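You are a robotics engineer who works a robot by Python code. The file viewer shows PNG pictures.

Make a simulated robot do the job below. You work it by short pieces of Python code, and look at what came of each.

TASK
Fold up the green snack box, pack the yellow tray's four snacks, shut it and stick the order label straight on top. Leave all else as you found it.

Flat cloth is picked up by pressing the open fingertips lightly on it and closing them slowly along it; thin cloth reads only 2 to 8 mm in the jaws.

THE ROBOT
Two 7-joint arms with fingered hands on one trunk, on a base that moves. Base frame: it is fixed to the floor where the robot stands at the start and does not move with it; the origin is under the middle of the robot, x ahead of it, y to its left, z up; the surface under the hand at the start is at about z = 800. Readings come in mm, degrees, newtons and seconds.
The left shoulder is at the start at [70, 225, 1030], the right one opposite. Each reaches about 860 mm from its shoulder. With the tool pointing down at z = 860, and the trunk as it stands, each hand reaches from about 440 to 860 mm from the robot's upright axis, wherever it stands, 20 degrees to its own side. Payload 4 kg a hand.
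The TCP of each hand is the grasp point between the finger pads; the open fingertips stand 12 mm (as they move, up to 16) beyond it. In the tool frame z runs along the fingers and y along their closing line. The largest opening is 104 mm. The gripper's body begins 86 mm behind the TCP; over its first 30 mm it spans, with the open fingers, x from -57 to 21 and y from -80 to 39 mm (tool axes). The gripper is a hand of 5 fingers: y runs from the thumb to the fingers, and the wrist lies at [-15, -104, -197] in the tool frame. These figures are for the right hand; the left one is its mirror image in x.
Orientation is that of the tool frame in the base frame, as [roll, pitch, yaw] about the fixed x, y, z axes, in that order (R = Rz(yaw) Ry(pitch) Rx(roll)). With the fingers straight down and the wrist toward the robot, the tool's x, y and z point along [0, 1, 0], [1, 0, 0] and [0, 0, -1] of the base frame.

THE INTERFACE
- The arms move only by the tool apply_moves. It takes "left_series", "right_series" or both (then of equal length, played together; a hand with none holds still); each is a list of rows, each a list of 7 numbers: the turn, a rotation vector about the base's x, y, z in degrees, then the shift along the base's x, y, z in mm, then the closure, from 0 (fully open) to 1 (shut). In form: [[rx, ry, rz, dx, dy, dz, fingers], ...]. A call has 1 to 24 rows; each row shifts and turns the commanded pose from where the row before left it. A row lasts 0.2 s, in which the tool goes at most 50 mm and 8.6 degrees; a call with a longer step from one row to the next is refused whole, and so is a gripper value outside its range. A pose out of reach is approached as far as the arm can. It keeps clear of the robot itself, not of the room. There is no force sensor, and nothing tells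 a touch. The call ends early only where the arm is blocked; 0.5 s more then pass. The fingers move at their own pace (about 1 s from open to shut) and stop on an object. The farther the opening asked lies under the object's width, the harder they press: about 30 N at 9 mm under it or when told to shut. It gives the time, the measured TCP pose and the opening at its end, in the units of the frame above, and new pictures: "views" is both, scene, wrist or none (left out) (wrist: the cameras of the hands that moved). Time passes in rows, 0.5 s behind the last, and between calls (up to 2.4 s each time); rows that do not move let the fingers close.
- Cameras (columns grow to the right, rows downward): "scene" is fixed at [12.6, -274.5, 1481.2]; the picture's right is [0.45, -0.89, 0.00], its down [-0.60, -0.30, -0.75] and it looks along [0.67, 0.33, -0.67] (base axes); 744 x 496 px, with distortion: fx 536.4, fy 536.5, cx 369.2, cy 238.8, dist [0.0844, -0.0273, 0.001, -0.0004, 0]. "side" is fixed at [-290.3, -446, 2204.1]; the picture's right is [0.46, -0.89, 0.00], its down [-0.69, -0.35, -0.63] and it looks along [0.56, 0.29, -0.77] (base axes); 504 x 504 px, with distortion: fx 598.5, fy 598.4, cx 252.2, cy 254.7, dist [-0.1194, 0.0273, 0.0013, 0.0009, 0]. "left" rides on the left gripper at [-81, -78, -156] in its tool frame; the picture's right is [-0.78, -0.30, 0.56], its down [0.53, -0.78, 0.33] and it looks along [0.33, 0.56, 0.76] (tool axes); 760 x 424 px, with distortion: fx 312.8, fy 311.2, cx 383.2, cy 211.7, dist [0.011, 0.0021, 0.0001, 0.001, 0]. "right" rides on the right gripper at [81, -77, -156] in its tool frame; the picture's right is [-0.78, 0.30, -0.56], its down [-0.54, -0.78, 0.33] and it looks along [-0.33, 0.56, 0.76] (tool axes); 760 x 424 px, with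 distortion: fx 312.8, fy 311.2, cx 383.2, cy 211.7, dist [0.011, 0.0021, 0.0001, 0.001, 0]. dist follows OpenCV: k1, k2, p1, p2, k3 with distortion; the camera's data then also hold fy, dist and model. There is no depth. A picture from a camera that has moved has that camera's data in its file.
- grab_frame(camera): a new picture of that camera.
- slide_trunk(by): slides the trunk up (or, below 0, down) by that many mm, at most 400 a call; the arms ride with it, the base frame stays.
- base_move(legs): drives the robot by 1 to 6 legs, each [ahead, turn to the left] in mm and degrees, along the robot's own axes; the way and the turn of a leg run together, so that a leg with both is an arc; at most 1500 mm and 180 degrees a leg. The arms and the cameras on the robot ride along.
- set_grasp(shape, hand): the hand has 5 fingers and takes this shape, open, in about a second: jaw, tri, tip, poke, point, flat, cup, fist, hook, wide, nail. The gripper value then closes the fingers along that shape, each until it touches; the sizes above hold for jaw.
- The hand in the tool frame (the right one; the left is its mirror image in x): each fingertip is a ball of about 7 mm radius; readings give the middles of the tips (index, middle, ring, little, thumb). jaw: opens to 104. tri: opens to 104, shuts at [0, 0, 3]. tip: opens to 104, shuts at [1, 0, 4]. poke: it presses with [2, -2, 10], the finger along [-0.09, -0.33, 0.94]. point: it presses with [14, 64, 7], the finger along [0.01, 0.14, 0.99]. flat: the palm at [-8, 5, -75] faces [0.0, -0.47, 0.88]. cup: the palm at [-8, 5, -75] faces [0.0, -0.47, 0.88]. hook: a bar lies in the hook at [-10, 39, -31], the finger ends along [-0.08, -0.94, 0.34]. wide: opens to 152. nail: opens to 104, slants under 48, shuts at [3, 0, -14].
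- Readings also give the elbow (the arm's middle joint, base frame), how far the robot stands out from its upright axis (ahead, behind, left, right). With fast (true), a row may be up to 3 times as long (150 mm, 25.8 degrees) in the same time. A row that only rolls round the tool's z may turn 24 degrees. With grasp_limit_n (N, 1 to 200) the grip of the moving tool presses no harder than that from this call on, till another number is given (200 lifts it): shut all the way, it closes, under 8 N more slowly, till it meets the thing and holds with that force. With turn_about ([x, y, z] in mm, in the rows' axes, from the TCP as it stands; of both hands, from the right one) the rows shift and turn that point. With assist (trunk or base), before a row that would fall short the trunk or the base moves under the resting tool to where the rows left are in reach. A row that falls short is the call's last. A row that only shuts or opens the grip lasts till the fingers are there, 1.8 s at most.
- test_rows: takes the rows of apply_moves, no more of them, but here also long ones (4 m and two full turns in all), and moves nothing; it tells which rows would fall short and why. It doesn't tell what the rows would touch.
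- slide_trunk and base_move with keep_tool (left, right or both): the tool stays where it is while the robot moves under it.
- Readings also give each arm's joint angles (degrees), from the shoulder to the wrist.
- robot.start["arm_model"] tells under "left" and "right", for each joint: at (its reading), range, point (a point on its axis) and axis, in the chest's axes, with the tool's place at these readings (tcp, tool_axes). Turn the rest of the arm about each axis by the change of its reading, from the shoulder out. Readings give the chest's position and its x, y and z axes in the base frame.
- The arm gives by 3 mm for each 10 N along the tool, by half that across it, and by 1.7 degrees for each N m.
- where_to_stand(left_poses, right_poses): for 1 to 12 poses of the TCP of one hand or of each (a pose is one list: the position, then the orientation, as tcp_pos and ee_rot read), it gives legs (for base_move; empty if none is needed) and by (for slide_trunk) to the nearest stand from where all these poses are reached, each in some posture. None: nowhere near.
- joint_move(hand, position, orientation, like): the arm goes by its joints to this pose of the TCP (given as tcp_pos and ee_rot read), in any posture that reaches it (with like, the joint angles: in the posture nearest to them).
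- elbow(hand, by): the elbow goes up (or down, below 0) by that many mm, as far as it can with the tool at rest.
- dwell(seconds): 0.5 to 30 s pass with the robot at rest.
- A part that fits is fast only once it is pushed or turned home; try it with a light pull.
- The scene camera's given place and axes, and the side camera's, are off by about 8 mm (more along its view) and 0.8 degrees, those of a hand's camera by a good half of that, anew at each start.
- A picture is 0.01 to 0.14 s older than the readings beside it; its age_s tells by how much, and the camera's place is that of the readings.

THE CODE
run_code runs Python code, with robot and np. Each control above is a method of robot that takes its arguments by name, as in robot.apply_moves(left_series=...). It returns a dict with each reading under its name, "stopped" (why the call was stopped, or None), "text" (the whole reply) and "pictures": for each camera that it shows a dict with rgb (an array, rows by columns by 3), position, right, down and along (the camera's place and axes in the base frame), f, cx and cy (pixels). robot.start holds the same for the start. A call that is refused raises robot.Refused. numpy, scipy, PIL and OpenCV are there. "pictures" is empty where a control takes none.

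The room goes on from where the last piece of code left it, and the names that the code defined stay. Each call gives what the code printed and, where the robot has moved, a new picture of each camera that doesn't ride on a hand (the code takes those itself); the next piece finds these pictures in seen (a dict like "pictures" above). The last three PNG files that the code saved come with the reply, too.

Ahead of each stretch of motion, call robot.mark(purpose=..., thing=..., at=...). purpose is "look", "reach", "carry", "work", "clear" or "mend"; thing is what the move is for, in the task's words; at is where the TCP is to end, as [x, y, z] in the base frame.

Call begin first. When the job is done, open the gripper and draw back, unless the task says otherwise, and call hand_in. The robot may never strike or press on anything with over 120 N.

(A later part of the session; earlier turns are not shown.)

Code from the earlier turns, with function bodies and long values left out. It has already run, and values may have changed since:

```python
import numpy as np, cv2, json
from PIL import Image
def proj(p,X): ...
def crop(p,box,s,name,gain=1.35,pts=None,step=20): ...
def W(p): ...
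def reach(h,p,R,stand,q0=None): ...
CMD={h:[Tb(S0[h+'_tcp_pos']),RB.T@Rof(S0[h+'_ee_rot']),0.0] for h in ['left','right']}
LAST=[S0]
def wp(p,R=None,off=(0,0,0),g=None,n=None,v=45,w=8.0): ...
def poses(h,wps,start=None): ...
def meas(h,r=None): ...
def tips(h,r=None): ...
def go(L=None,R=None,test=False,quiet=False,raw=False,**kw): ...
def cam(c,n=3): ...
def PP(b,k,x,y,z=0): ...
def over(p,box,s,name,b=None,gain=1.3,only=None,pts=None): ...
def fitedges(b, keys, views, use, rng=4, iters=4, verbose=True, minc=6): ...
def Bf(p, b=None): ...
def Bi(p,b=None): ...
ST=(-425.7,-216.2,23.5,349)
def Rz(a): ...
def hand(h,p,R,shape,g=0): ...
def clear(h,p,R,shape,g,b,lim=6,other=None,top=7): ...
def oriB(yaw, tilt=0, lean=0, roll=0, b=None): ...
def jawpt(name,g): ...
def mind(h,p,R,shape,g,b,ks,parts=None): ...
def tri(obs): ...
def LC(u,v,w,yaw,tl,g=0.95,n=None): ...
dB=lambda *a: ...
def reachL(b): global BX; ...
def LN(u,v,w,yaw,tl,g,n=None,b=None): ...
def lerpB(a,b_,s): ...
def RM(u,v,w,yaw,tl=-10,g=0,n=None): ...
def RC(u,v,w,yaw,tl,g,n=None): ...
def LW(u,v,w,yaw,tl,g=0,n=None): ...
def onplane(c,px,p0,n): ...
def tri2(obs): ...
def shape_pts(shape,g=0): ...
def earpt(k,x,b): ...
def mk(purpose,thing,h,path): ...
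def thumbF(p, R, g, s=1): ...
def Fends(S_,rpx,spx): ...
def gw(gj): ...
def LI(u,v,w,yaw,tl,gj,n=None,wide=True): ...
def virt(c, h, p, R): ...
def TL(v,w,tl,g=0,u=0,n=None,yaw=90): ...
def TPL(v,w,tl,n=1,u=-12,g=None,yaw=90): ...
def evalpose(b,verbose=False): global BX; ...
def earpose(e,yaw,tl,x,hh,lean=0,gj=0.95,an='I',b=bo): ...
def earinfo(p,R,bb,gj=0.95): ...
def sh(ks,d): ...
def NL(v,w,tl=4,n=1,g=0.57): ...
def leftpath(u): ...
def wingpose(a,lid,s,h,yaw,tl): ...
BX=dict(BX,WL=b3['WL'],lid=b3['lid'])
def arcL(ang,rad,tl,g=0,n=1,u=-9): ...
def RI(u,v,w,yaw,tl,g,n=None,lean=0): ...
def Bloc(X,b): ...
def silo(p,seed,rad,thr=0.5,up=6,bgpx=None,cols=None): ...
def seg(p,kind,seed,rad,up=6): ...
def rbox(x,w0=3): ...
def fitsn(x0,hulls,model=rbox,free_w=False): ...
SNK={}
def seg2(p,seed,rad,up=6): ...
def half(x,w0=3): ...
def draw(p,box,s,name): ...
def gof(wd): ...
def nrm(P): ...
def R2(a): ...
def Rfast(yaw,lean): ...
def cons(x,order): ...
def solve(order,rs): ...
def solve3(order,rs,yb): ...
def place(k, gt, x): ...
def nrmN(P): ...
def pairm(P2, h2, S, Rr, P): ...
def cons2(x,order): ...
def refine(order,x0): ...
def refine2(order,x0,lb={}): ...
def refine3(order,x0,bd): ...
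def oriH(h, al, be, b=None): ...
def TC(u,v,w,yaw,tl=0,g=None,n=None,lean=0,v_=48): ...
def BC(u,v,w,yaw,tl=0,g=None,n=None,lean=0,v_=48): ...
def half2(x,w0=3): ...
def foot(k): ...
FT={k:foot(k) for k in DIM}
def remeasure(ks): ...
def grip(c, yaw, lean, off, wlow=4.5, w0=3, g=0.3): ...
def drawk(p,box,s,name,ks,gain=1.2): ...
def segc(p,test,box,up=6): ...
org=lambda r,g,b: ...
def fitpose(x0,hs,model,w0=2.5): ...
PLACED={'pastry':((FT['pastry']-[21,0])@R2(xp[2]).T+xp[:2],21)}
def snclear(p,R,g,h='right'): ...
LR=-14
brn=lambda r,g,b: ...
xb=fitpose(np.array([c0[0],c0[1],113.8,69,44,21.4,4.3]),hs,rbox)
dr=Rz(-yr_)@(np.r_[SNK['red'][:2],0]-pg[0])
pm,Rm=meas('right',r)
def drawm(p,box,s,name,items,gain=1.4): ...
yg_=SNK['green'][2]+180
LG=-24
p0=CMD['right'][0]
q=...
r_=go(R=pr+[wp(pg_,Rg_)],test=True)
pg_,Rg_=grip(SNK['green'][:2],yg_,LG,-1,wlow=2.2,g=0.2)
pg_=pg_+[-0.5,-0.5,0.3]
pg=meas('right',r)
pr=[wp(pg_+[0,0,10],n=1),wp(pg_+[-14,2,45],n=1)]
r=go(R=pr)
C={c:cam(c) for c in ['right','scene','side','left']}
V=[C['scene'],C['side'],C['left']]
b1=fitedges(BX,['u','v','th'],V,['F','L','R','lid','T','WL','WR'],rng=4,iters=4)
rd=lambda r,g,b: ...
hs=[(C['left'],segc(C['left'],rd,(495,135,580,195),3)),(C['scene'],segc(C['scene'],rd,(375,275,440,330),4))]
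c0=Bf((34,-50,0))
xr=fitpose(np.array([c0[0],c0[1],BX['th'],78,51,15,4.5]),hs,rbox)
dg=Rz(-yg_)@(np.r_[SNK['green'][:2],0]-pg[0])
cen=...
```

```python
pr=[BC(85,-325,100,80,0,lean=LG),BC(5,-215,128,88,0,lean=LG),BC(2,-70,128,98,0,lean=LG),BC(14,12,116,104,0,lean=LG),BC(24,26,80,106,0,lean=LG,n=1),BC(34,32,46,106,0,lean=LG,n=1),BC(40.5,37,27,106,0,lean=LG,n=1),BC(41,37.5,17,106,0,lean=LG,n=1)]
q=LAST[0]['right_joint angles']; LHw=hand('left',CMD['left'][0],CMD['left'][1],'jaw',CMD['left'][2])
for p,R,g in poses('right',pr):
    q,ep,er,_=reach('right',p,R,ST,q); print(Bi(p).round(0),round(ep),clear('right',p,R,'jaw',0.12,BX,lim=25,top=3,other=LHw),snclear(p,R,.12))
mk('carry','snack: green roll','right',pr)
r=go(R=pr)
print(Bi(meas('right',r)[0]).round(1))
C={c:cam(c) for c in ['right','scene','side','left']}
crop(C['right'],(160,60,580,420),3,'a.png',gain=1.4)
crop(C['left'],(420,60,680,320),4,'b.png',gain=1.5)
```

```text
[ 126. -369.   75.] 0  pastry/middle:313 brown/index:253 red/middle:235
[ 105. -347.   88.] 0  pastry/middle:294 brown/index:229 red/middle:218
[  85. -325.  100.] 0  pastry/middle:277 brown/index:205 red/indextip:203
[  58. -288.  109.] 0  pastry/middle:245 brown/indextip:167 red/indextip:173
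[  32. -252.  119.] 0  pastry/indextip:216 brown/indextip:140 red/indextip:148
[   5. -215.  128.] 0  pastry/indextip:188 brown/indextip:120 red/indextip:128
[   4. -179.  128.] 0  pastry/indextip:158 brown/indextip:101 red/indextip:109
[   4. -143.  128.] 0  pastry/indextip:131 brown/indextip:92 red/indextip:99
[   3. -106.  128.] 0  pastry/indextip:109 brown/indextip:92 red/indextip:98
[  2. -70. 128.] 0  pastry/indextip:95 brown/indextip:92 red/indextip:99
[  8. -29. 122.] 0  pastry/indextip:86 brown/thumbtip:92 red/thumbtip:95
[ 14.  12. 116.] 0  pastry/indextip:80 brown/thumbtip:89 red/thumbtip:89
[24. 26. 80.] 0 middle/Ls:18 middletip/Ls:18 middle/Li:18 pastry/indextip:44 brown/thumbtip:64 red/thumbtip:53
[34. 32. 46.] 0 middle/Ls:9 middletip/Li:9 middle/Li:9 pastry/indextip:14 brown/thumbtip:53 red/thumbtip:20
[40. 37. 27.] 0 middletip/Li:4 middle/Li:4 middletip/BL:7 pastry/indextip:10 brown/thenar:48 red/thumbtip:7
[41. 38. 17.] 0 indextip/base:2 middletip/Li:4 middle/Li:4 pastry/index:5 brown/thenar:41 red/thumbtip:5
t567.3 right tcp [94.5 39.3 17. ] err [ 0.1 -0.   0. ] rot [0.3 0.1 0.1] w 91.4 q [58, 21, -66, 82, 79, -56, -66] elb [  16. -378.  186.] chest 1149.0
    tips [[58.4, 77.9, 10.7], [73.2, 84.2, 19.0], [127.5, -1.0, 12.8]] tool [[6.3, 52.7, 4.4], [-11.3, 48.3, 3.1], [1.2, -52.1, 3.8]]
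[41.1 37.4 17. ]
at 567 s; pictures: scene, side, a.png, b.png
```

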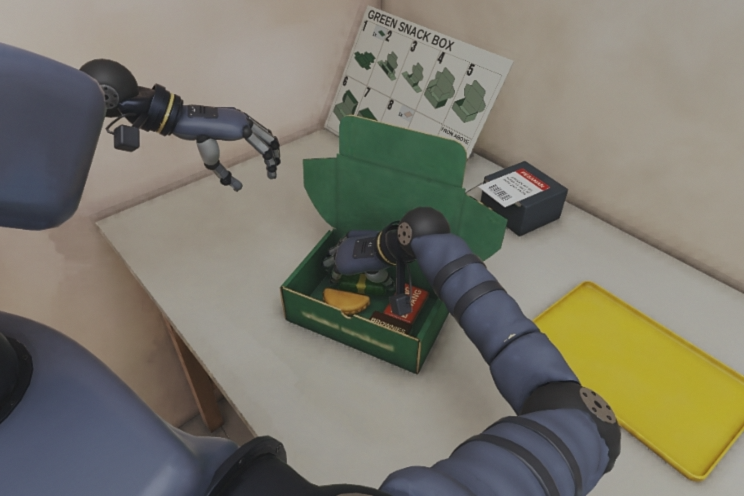

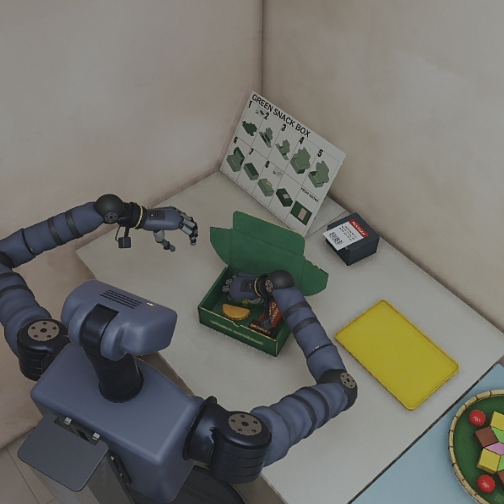

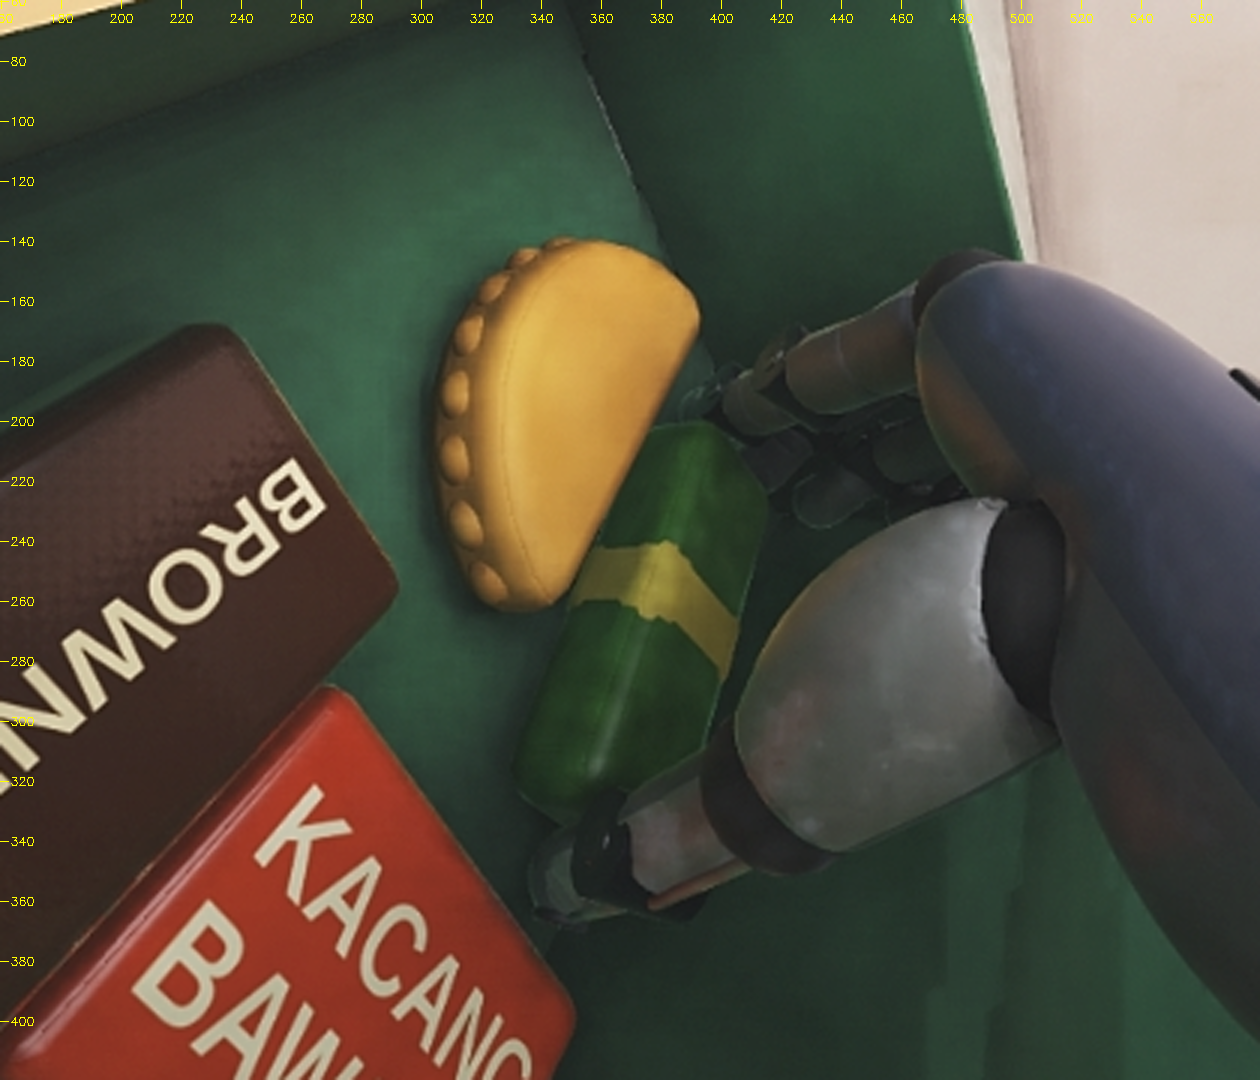

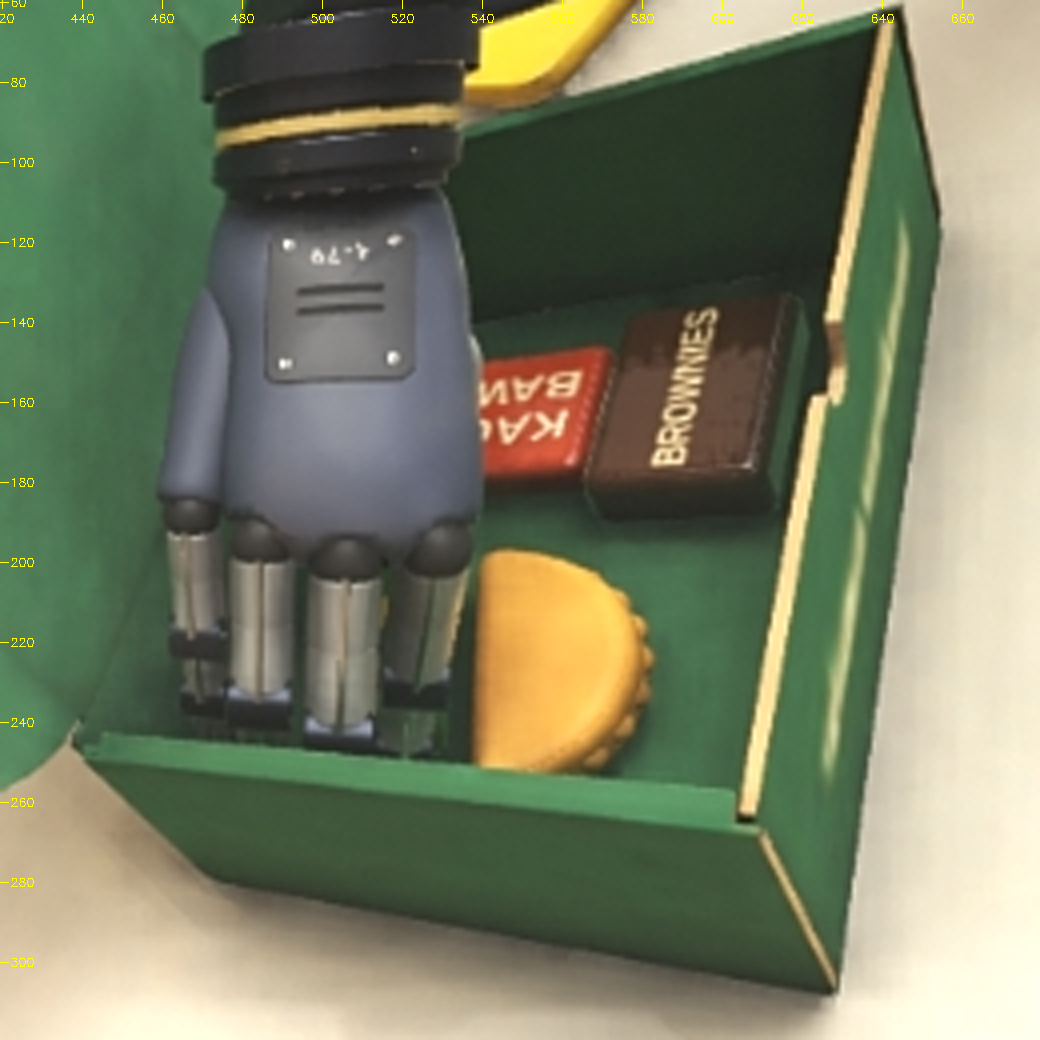

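```python
C2={c:cam(c,4) for c in ['scene','side','left']}
b1=fitedges(BX,['u','v','th','F','B','lid','WL','WR','T'],list(C2.values()),['F','L','lid','T','WL','WR'],rng=3,iters=4)
BX.update({k:b1[k] for k in ['u','v','th','B','lid','WL','WR','T']})
print('hinge',Bi(PP(BX,'lid',0,0)).round(1),'crease',Bi(PP(BX,'T',0,0)).round(1),'tip',Bi(PP(BX,'T',71,0)).round(1))
def tuckwp(T,tl,g,lid=None,r_=55,v_=45,comp=0,n=1,yaw=-6):
    bb=dict(BX,T=T,lid=BX['lid'] if lid is None else lid); p=PP(bb,'T',r_,v_); hg=PP(bb,'lid',0,v_); d=(hg-p)/np.linalg.norm(hg-p)
    return wp(p+comp*d,oriB(yaw,tl),off=(2,0,3),g=g,n=n,v=48,w=8.4),bb
T0=BX['T']
app=[BC(30,150,300,-30,22,.6),wp(PP(BX,'T',100,70)+dB(-18,0,0),oriB(-10,22),g=.6,v=48,w=8.4),tuckwp(T0,22,.62,r_=72)[0],tuckwp(T0,22,.66,r_=54)[0]]
q=LAST[0]['left_joint angles']
for p,R,g in poses('left',app):
    q,ep,er,pts=reach('left',p,R,ST,q); print(Bi(p).round(0),np.round(q).astype(int),round(ep),clear('left',p,R,'jaw',g,BX,lim=25,top=4))
def RS(u,v,w,tl=35,g=.6,n=None,yaw=90): return wp(Bf((u,v,w)),oriB(yaw,tl),off=jawpt('M',g),g=g,n=n,v=48,w=8.4)
pH,RH,_=poses('right',[RS(0,-114.5,88)])[-1]; OH=hand('right',pH,RH,'jaw',.6)
print('holder',clear('right',pH,RH,'jaw',.6,BX,lim=15,top=8),np.round(reach('right',pH,RH,ST,LAST[0]['right_joint angles'])[0]))
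for T,tl in ((15,30),(30,42),(45,52),(60,61),(75,69),(90,75),(103,79),(113,81)):
    w_,bb=tuckwp(T,tl,1,lid=3,comp=4); p,R,g=poses('left',[w_])[-1]
    q,ep,er,pts=reach('left',p,R,ST,q); print(T,Bi(p).round(0),np.round(q).astype(int),round(ep),'elb',Bi(pts[3]).round(0),clear('left',p,R,'jaw',.97,bb,lim=25,top=7,other=OH))
```

```text
{'u': 70.8, 'v': -11.1, 'th': 22.8, 'F': 89.8, 'B': 83.9, 'lid': 1.9, 'WL': -5.2, 'WR': -1.7, 'T': 0.3} n 750 med 0.48
hinge [85.4 -0.  79.6] crease [ 96.3   0.  228.7] tip [101.1   0.  299.5]
[ 10. 183. 243.] [ 75  63 -63 114  84 -49   6] 0 
[ 20. 167. 272.] [ 79  60 -64 116  74 -53  21] 0 
[ 30. 150. 300.] [ 83  55 -64 116  65 -59  34] 0 
[ 48. 123. 309.] [ 86  47 -65 114  57 -66  44] 0 
[ 67.  97. 319.] [ 89  39 -67 110  50 -73  52] 0 indextip/T:20 middletip/T:23
[ 85.  70. 328.] [ 91  31 -69 104  45 -80  59] 0 
[100.  43. 303.] [ 90  25 -73 100  39 -82  64] 0 thumbtip/T:16 indextip/T:18 middletip/T:20 ringtip/T:22
[ 99.  43. 285.] [ 88  26 -74 101  37 -81  66] 0 indextip/T:13 littletip/T:14 thumbtip/T:14 middletip/T:15
holder indextip/Rs:-2 middletip/Rs:-2 middletip/Ri:-2 indextip/R:-1 middletip/R:-1 indextip/Ri:-1 ringtip/R:2 ringtip/Rs:2 [ 41.  45. -43.  81. 127. -70. -80.]
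15 [ 81.  43. 281.] [ 86  29 -76 111  27 -81  72] 0 elb [-173.  373.  333.] indextip/T:-1 middletip/T:0 littletip/T:1 thumbtip/T:1 index/T:2 ringtip/T:2 little/T:8
30 [ 67.  43. 276.] [ 82  31 -80 118   9 -82  80] 0 elb [-181.  385.  311.] indextip/T:-2 middletip/T:0 littletip/T:1 ringtip/T:1 thumbtip/T:2 index/T:2 little/T:8
45 [ 55.  43. 268.] [ 78  32 -85 122  -8 -83  86] 0 elb [-188.  390.  288.] indextip/T:-2 middletip/T:-1 ringtip/T:0 littletip/T:1 thumbtip/T:3 index/T:3 little/T:8
60 [ 45.  43. 256.] [ 73  32 -90 123 -25 -84  91] 0 elb [-195.  391.  266.] indextip/T:-3 middletip/T:-2 ringtip/T:0 littletip/T:2 thumbtip/T:4 index/T:5 little/T:9
75 [ 39.  43. 243.] [ 69  32 -94 121 -39 -85  96] 0 elb [-201.  390.  245.] middletip/T:-3 indextip/T:-3 ringtip/T:-1 littletip/T:2 thumbtip/T:4 index/T:6 little/T:10
90 [ 37.  43. 229.] [ 66  31 -97 117 -50 -86 100] 0 elb [-205.  386.  230.] middletip/T:-4 indextip/T:-4 ringtip/T:-2 littletip/T:3 thumbtip/T:4 index/T:8 little/T:12
103 [ 37.  43. 216.] [ 64  30 -99 113 -57 -87 104] 0 elb [-207.  382.  219.] middletip/T:-5 indextip/T:-4 ringtip/T:-3 littletip/T:3 thumbtip/T:4 index/T:9 little/T:13
113 [ 40.  43. 207.] [  63   30 -100  110  -60  -87  106] 0 elb [-208.  378.  213.] middletip/T:-6 indextip/T:-5 ringtip/T:-3 littletip/T:4 thumbtip/T:4 index/T:10 thumb/T:12
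at 567 s; pictures: none, as the robot has not moved
```

```python
for T,tl in ((90,75),(113,81)):
    w_,bb=tuckwp(T,tl,1,lid=3,comp=4); p,R,g=poses('left',[w_])[-1]
    print(T,[mind('left',p,R,'jaw',.97,bb,(k,)) for k in('F','Ls','lid','WL')],clear('left',p,R,'jaw',.97,dict(bb,T=-60),lim=60,top=3,other=OH))
p0=CMD['right'][0]
pr=[wp(p0+dB(-1,0,18),g=.06,n=1),BC(30,30,62,105,0,.08,lean=LG,n=1),BC(16,18,104,103,1,.15,lean=-21,n=1),BC(0,-45,118,97,8,.4,lean=-12),RS(0,-108,112,20,.6),RS(0,-114,92,22,.6,n=1),RS(0,-114,81,22,.6,n=2)]
pl=[wp(CMD['left'][0],n=2)]+app[:3]+[tuckwp(T0,22,.68,r_=55)[0]]
PR=poses('right',pr,start=(p0,CMD['right'][1],.06)); PL=poses('left',pl); q=LAST[0]['right_joint angles']
for i in range(max(len(PR),len(PL))):
    a=PR[min(i,len(PR)-1)]; b=PL[min(i,len(PL)-1)]
    q,ep,er,_=reach('right',a[0],a[1],ST,q)
    print(i,Bi(a[0]).round(0),round(ep),clear('right',a[0],a[1],'jaw',a[2],BX,lim=25,other=hand('left',b[0],b[1],'jaw',b[2]),top=4),'| L',Bi(b[0]).round(0),clear('left',b[0],b[1],'jaw',b[2],BX,lim=18,top=3))
r_=go(L=pl,R=pr,test=True)
```

```text
90 [(np.float64(89.2), 'flange', 'F'), (np.float64(92.4), 'flange', 'Ls'), (np.float64(42.0), 'middletip', 'lid'), (np.float64(57.5), 'ringtip', 'WL')] middletip/lid:42 middletip/T:42 indextip/lid:44
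113 [(np.float64(50.6), 'flange', 'F'), (np.float64(56.2), 'flange', 'Ls'), (np.float64(38.2), 'middletip', 'lid'), (np.float64(53.4), 'ringtip', 'WL')] middletip/lid:38 indextip/lid:40 ringtip/lid:40
0 [40. 37. 35.] 0 middletip/Li:2 middle/Li:2 middletip/BL:4 middle/BL:4 | L [  0. 200. 215.] 
1 [30. 30. 62.] 0 middletip/Ls:9 middle/Ls:9 middletip/Li:9 middle/Li:9 | L [  0. 200. 215.] 
2 [ 16.  18. 104.] 0  | L [ 10. 183. 243.] 
3 [  8. -14. 111.] 0  | L [ 20. 167. 272.] 
4 [ -0. -45. 118.] 0  | L [ 30. 150. 300.] 
5 [ -4. -75. 114.] 0 thumbtip/Rs:14 thumbtip/Ri:14 thumbtip/R:16 | L [ 48. 123. 309.] 
6 [  -7. -105.  110.] 0 thumbtip/R:16 thumbtip/Rs:16 thumbtip/Ri:20 | L [ 67.  97. 319.] 
7 [ -11. -135.  106.] 0 indextip/Rs:22 middletip/Rs:22 indextip/Ri:22 middletip/Ri:22 | L [ 85.  70. 328.] 
8 [ -11. -141.   85.] 0 middletip/Rs:2 indextip/Rs:2 middletip/Ri:2 indextip/Ri:2 | L [100.  43. 303.] thumbtip/T:16
9 [ -11. -141.   80.] 0 middletip/Rs:-4 indextip/Rs:-3 middletip/Ri:-3 indextip/Ri:-3 | L [ 99.  43. 286.] indextip/T:12 littletip/T:14 middletip/T:14
10 [ -11. -141.   74.] 0 indextip/Rs:-8 middletip/Rs:-7 middletip/Ri:-6 indextip/Ri:-6 | L [ 99.  43. 286.] indextip/T:12 littletip/T:14 middletip/T:14
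11 rows; every row is in reach
left fingertips at the last pose, as now bent (base frame): [[660.0, 22.0, 1095.0], [662.0, 39.0, 1095.0], [662.0, 55.0, 1099.0], [661.0, 70.0, 1111.0], [609.0, 35.0, 1075.0]]
right fingertips at the last pose, as now bent (base frame): [[518.0, -103.0, 890.0], [535.0, -107.0, 890.0], [552.0, -109.0, 893.0], [567.0, -114.0, 908.0], [523.0, -199.0, 852.0]]
at 567 s; pictures: scene, side
```

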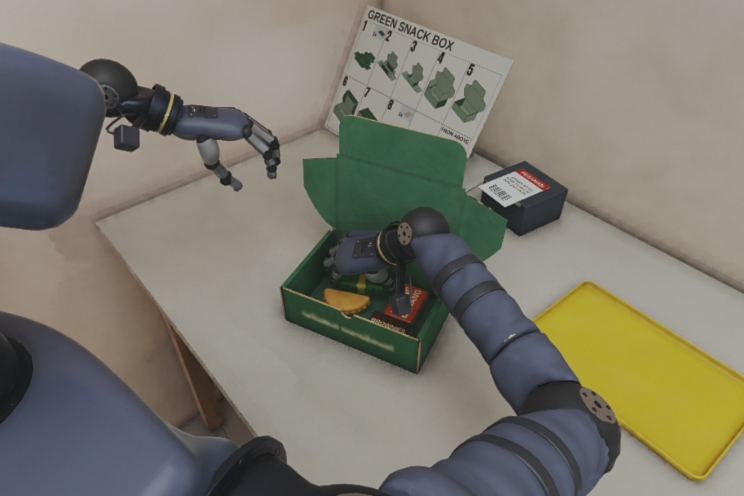

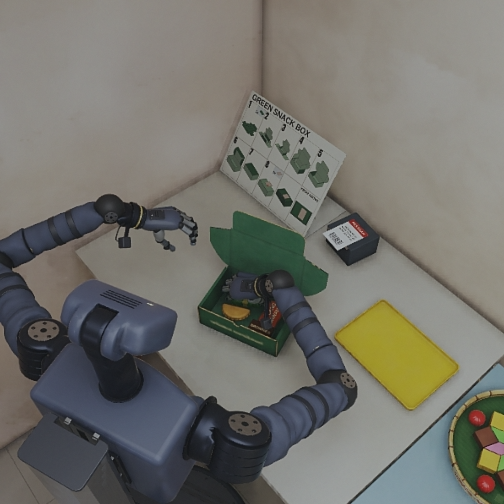

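```python
pr[3]=BC(0,-45,122,97,8,.4,lean=-12)
mk('clear','snack: green roll','right',pr[:3]); r=go(R=[wp(p0,g=.06,n=1)],quiet=True)
mk('reach','green snack box: tuck flap','left',pl); r=go(L=pl,R=pr,grasp_limit_n=25)
print('R',Bi(tips('right')[[0,1,2,4]]).round(1)); print('L',Bi(tips('left')[[0,1,2,4]]).round(1))
C={c:cam(c) for c in ['right','scene','side','left']}
b1=fitedges(BX,['u','v','th','B','lid','WL','WR','T'],list(C.values()),['F','L','lid','T','WL','WR'],rng=4,iters=4)
over(C['scene'],(240,60,540,390),3,'a.png',b1,only=['F','lid','T','WL','WR'],gain=1.5)
over(C['left'],(0,0,760,424),2,'b.png',b1,only=['F','lid','T','WL','WR'])
over(C['right'],(0,0,760,424),2,'c.png',b1,only=['F','lid','T','WL','WR'])
```

```text
t572.0 left tcp [144.4  67.  289.4] err [-0.8  0.1  3. ] rot [ 0.2 -0.4 -0. ] w 34.8 q [87, 25, -72, 102, 37, -82, 65] elb [-218.  256.  342.] chest 1149.6
    tips [[169.0, 68.5, 295.2], [164.0, 84.4, 295.4], [124.6, 60.2, 278.3]] tool [[-5.7, 24.4, 3.8], [11.0, 24.3, 3.6], [-0.9, -23.5, 2.3]]
t572.0 right tcp [ 117.3 -146.    81.7] err [ 2.  -0.3  7.4] rot [ 1.1 -0.1  0.1] w 42.3 q [47, 46, -47, 86, 116, -70, -70] elb [ -10. -529.  196.] chest 1149.6
    tips [[101.0, -123.0, 89.0], [116.8, -117.1, 90.6], [127.3, -168.3, 68.1]] tool [[6.1, 28.2, 4.0], [-10.8, 28.1, 2.4], [-0.4, -27.8, 3.0]]
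R [[ -15.5 -114.9   89. ]
 [   1.4 -115.5   90.6]
 [  18.3 -116.3   93. ]
 [  -8.8 -166.8   68.1]]
L [[121.4  35.4 295.2]
 [122.9  52.  295.4]
 [123.2  67.9 298.4]
 [ 77.3  44.9 278.3]]
{'u': 70.2, 'v': -11.7, 'th': 22.6, 'B': 85.6, 'lid': -0.9, 'WL': -5.4, 'WR': -2.8, 'T': -0.4} n 798 med 0.51
at 572 s; pictures: scene, side, a.png, b.png, c.png
```

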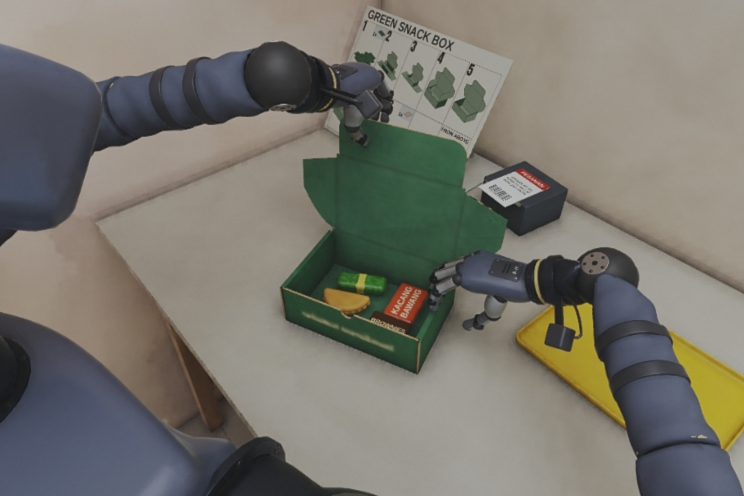

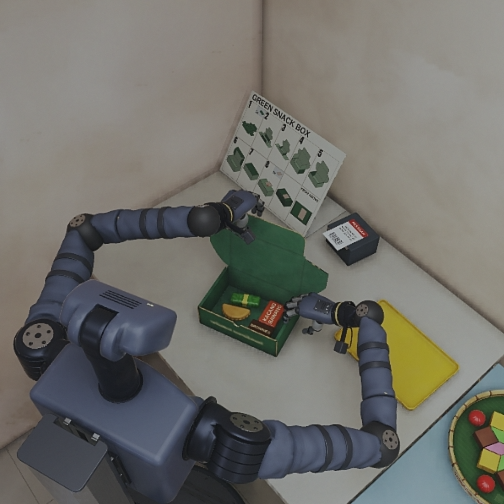

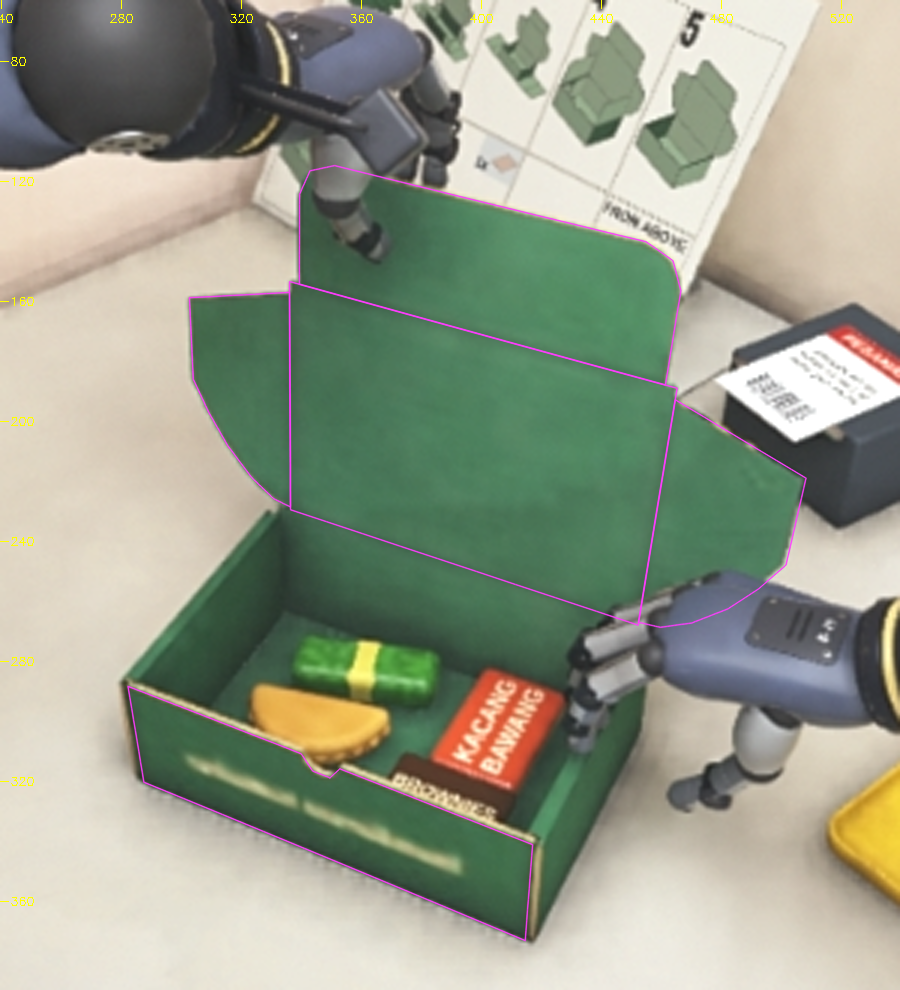

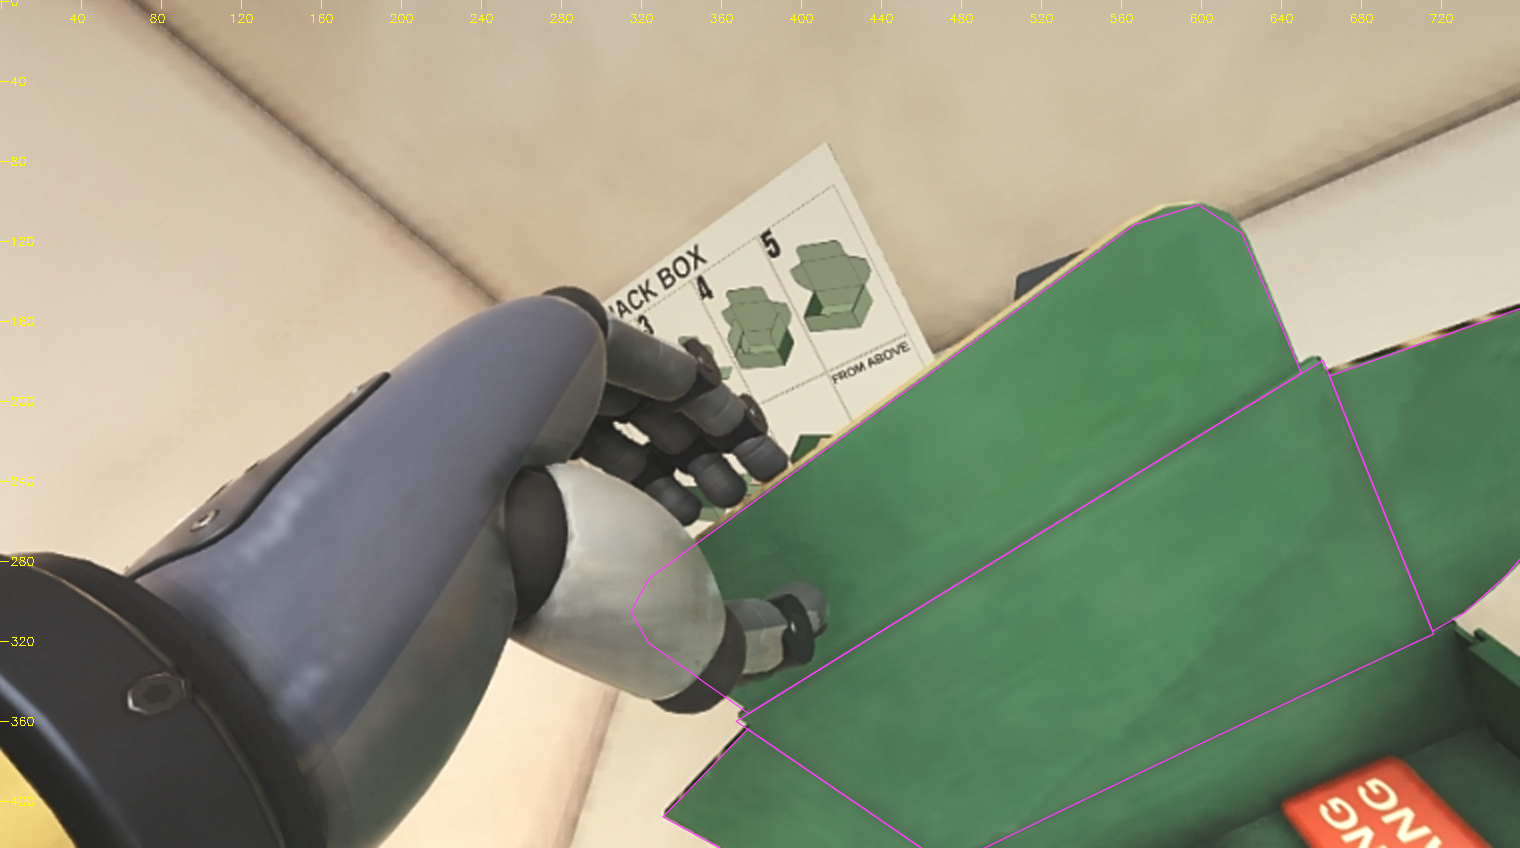

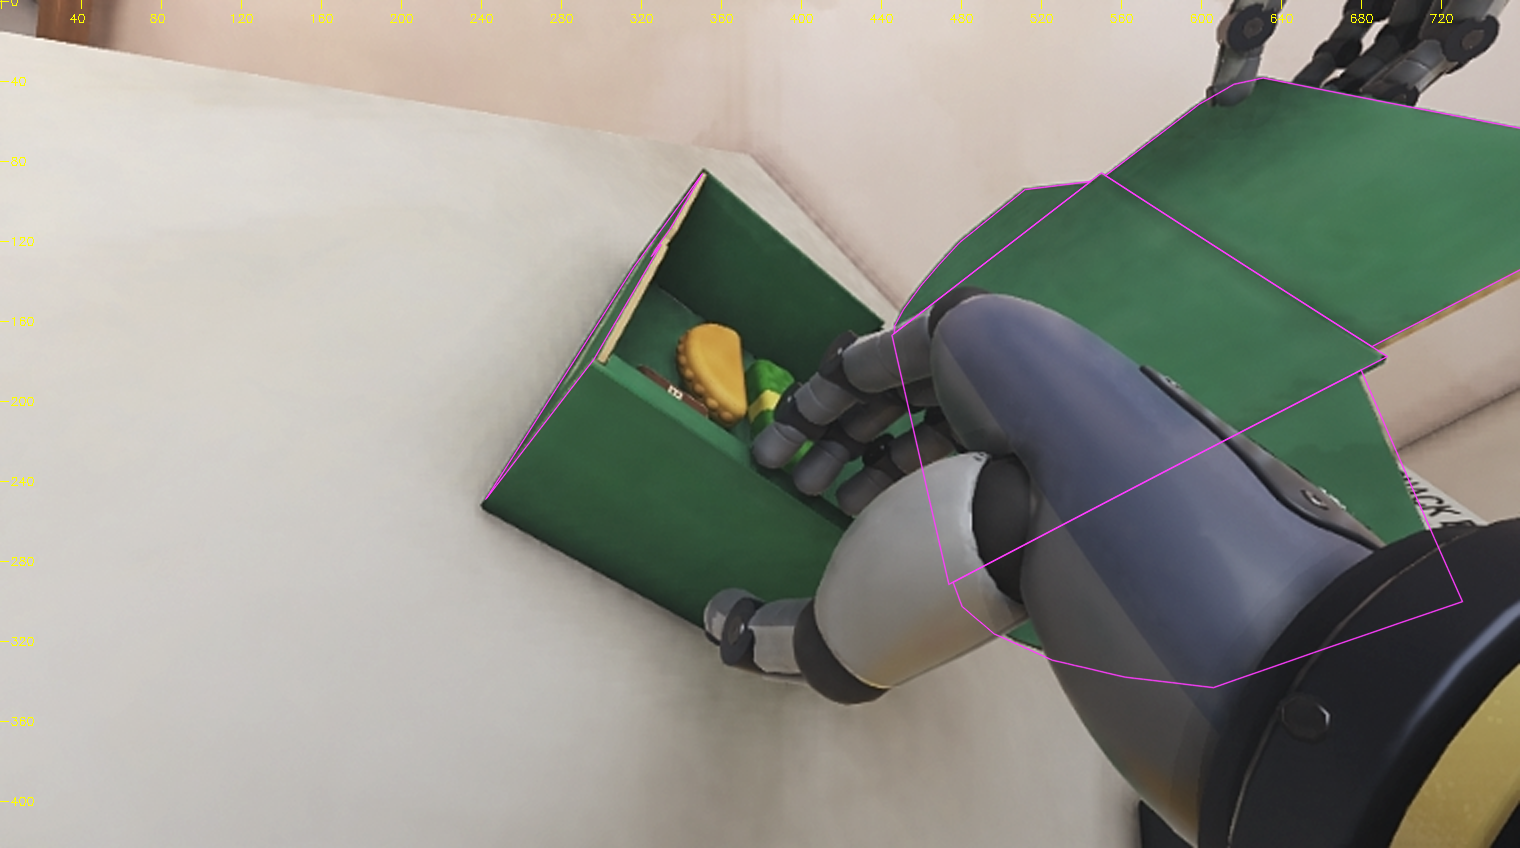

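```python
BX.update(u=70.5,v=-11.4,th=22.7,B=85,lid=0,T=0)
oT=dB(1,0,-3)
pl=sh([tuckwp(0,22,.8,r_=54)[0],tuckwp(0,22,1,r_=54)[0],tuckwp(0,22,1,r_=54)[0]]+[tuckwp(T,tl,1,lid=l_,comp=c_,r_=54)[0] for T,tl,l_,c_ in ((10,29,1,2),(22,37,2,3),(34,45,3,4),(46,53,3,4))],oT)
mk('work','green snack box: tuck flap','left',pl); r=go(L=pl,grasp_limit_n=28)
print('R',Bi(tips('right')[[0,1]]).round(1)); print('L',Bi(tips('left')[[0,1,2,4]]).round(1))
C={c:cam(c) for c in ['right','scene','side','left']}
b1=fitedges(dict(BX,lid=5,T=40),['lid','T'],list(C.values()),['lid','T','WL','WR'],rng=8,iters=4)
b1=fitedges(b1,['u','v','th','B','lid','T'],list(C.values()),['F','L','lid','T','WL','WR'],rng=4,iters=4)
over(C['scene'],(240,60,540,390),3,'a.png',b1,only=['F','lid','T','WL','WR'],gain=1.5)
over(C['right'],(0,0,760,424),2,'c.png',b1,only=['F','lid','T','WL','WR'])
```

```text
t575.3 left tcp [ 97.4  45.2 270.2] err [-3.2 -2.9  7.3] rot [ 0.5 -0.5 -0.2] w 0.1 q [76, 32, -85, 124, -11, -84, 85] elb [-254.  276.  281.] chest 1150.9
    tips [[102.3, 42.8, 270.9], [96.6, 58.2, 269.6], [93.9, 44.5, 261.7]] tool [[-3.7, 3.0, 2.8], [12.7, 1.2, 2.8], [0.3, -8.9, 2.2]]
R [[ -15.3 -115.1   89.2]
 [   1.1 -115.1   90. ]]
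L [[ 50.2  37.7 270.9]
 [ 50.9  54.1 269.6]
 [ 51.   69.6 271.1]
 [ 43.2  42.6 261.7]]
{'lid': 5.7, 'T': 44.1} n 457 med 1.25
{'u': 70.5, 'v': -11.4, 'th': 22.7, 'B': 84.5, 'lid': 6.5, 'T': 43.7} n 716 med 0.5
at 575 s; pictures: scene, side, a.png, c.png
```

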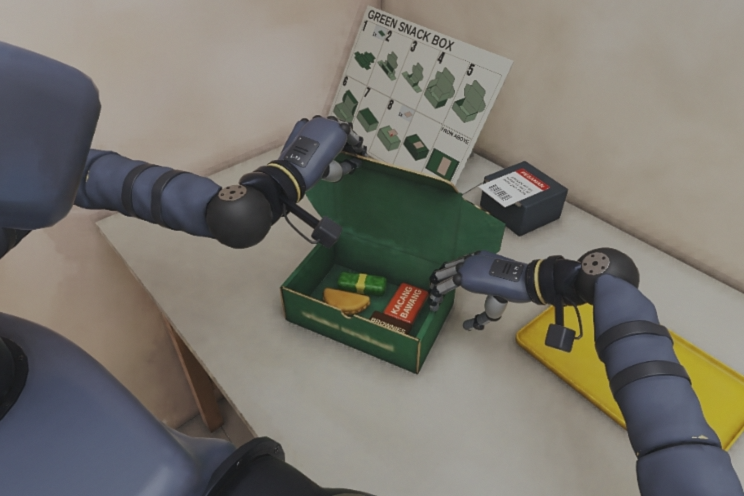

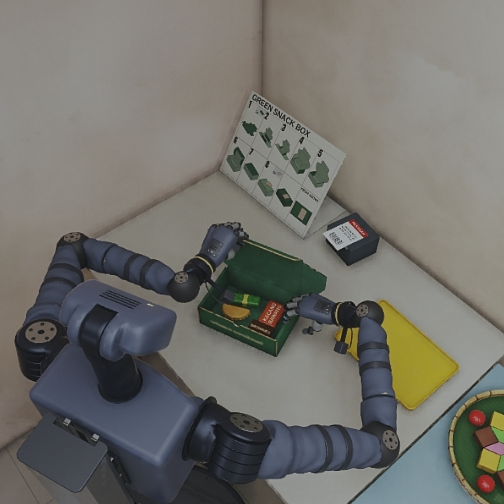

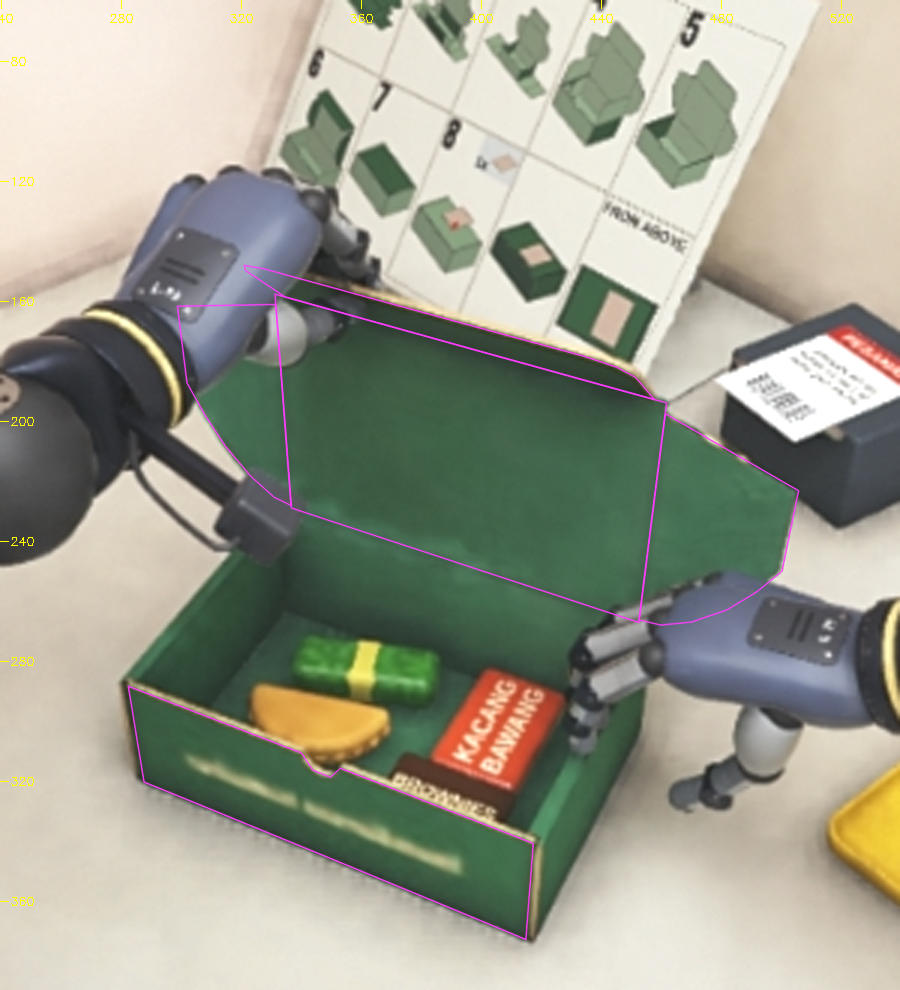

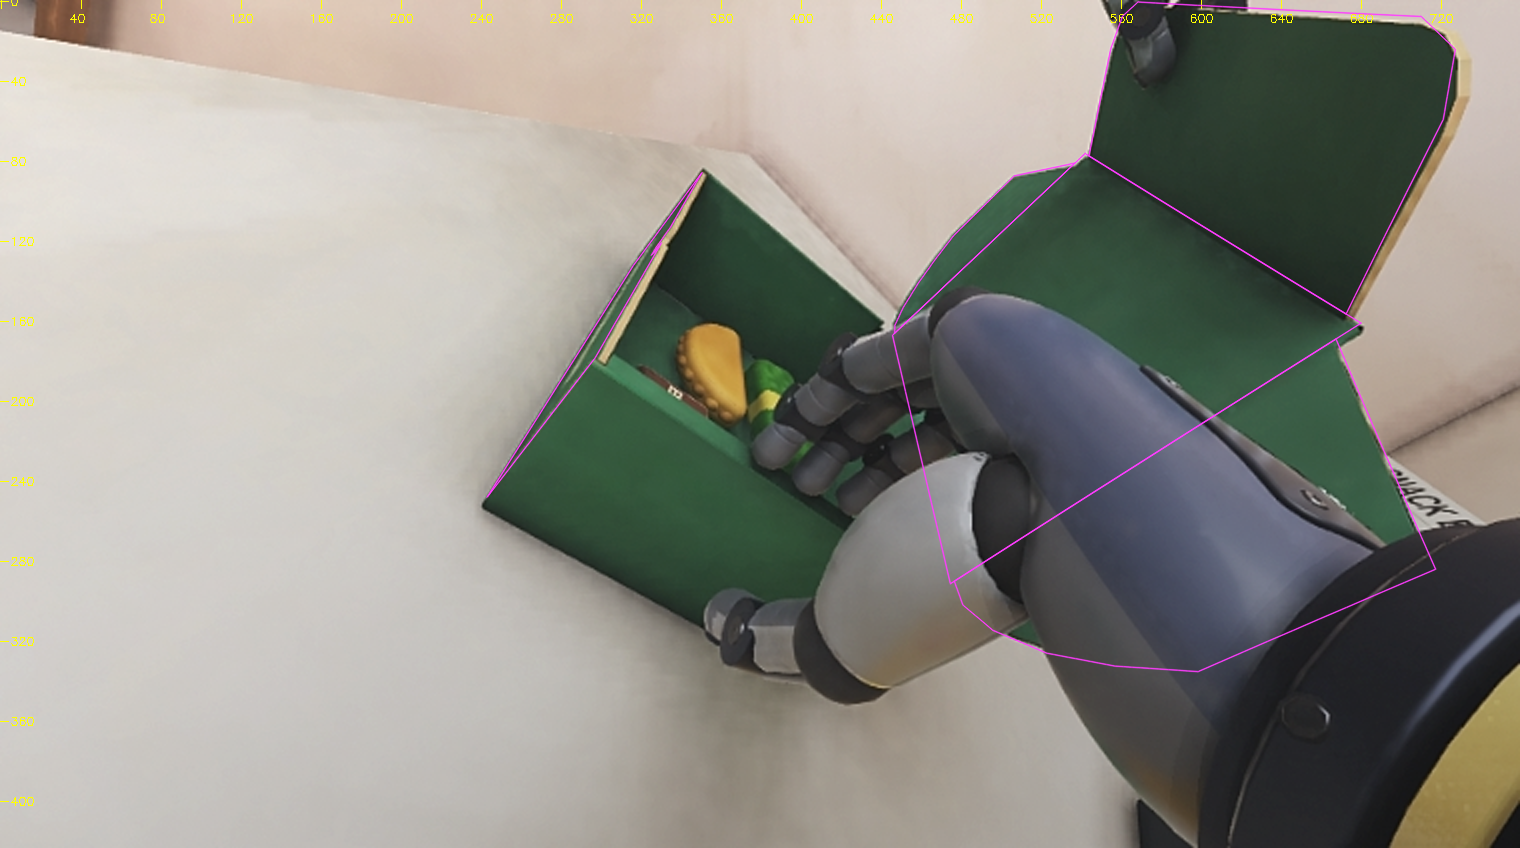

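```python
oT=dB(2,1,-3)
pl=sh([tuckwp(T,tl,1,lid=2,comp=4,r_=54)[0] for T,tl in ((59,61),(72,69),(84,76),(96,82),(106,87),(112,90))],oT)
for p,R,g in poses('left',pl)[-2:]: print(mind('left',p,R,'jaw',1,BX,('F','Ls')))
mk('work','green snack box: tuck flap','left',pl); r=go(L=pl)
print('R',Bi(tips('right')[[0,1]]).round(1)); print('L',Bi(tips('left')[[0,1,2,4]]).round(1))
C={c:cam(c) for c in ['right','scene','side','left']}
b1=fitedges(dict(BX,lid=4,T=108),['lid','T'],list(C.values()),['lid','T','WL','WR'],rng=8,iters=4)
b1=fitedges(b1,['u','v','th','B','lid','T'],list(C.values()),['F','L','lid','T','WL','WR'],rng=4,iters=4)
over(C['scene'],(200,60,540,390),3,'a.png',b1,only=['F','lid','T','WL','WR'],gain=1.5)
over(C['right'],(0,0,760,424),2,'c.png',b1,only=['F','lid','T','WL','WR'])
```

```text
(np.float64(36.2), 'flange', 'F')
(np.float64(21.8), 'flange', 'F')
t577.1 left tcp [ 88.2  42.  213.1] err [-2.7 -3.2  8.4] rot [ 0.8 -1.1  0.5] w 0.1 q [61, 27, -102, 104, -72, -90, 110] elb [-264.  251.  202.] chest 1149.5
    tips [[93.0, 35.9, 214.3], [88.1, 52.5, 215.6], [90.4, 43.5, 203.0]] tool [[-7.2, 1.2, 2.8], [10.1, 2.4, 3.1], [0.7, -10.2, 2.3]]
R [[ -16.1 -115.8   88.1]
 [   0.3 -115.9   88.9]]
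L [[ 39.   35.  214.3]
 [ 40.9  52.2 215.6]
 [ 40.8  71.5 214.6]
 [ 39.5  42.9 203. ]]
{'lid': 2.5, 'T': 113.2} n 609 med 0.75
{'u': 69.8, 'v': -10.2, 'th': 23.0, 'B': 81.2, 'lid': 8.1, 'T': 111.0} n 792 med 0.29
at 577 s; pictures: scene, side, a.png, c.png
```

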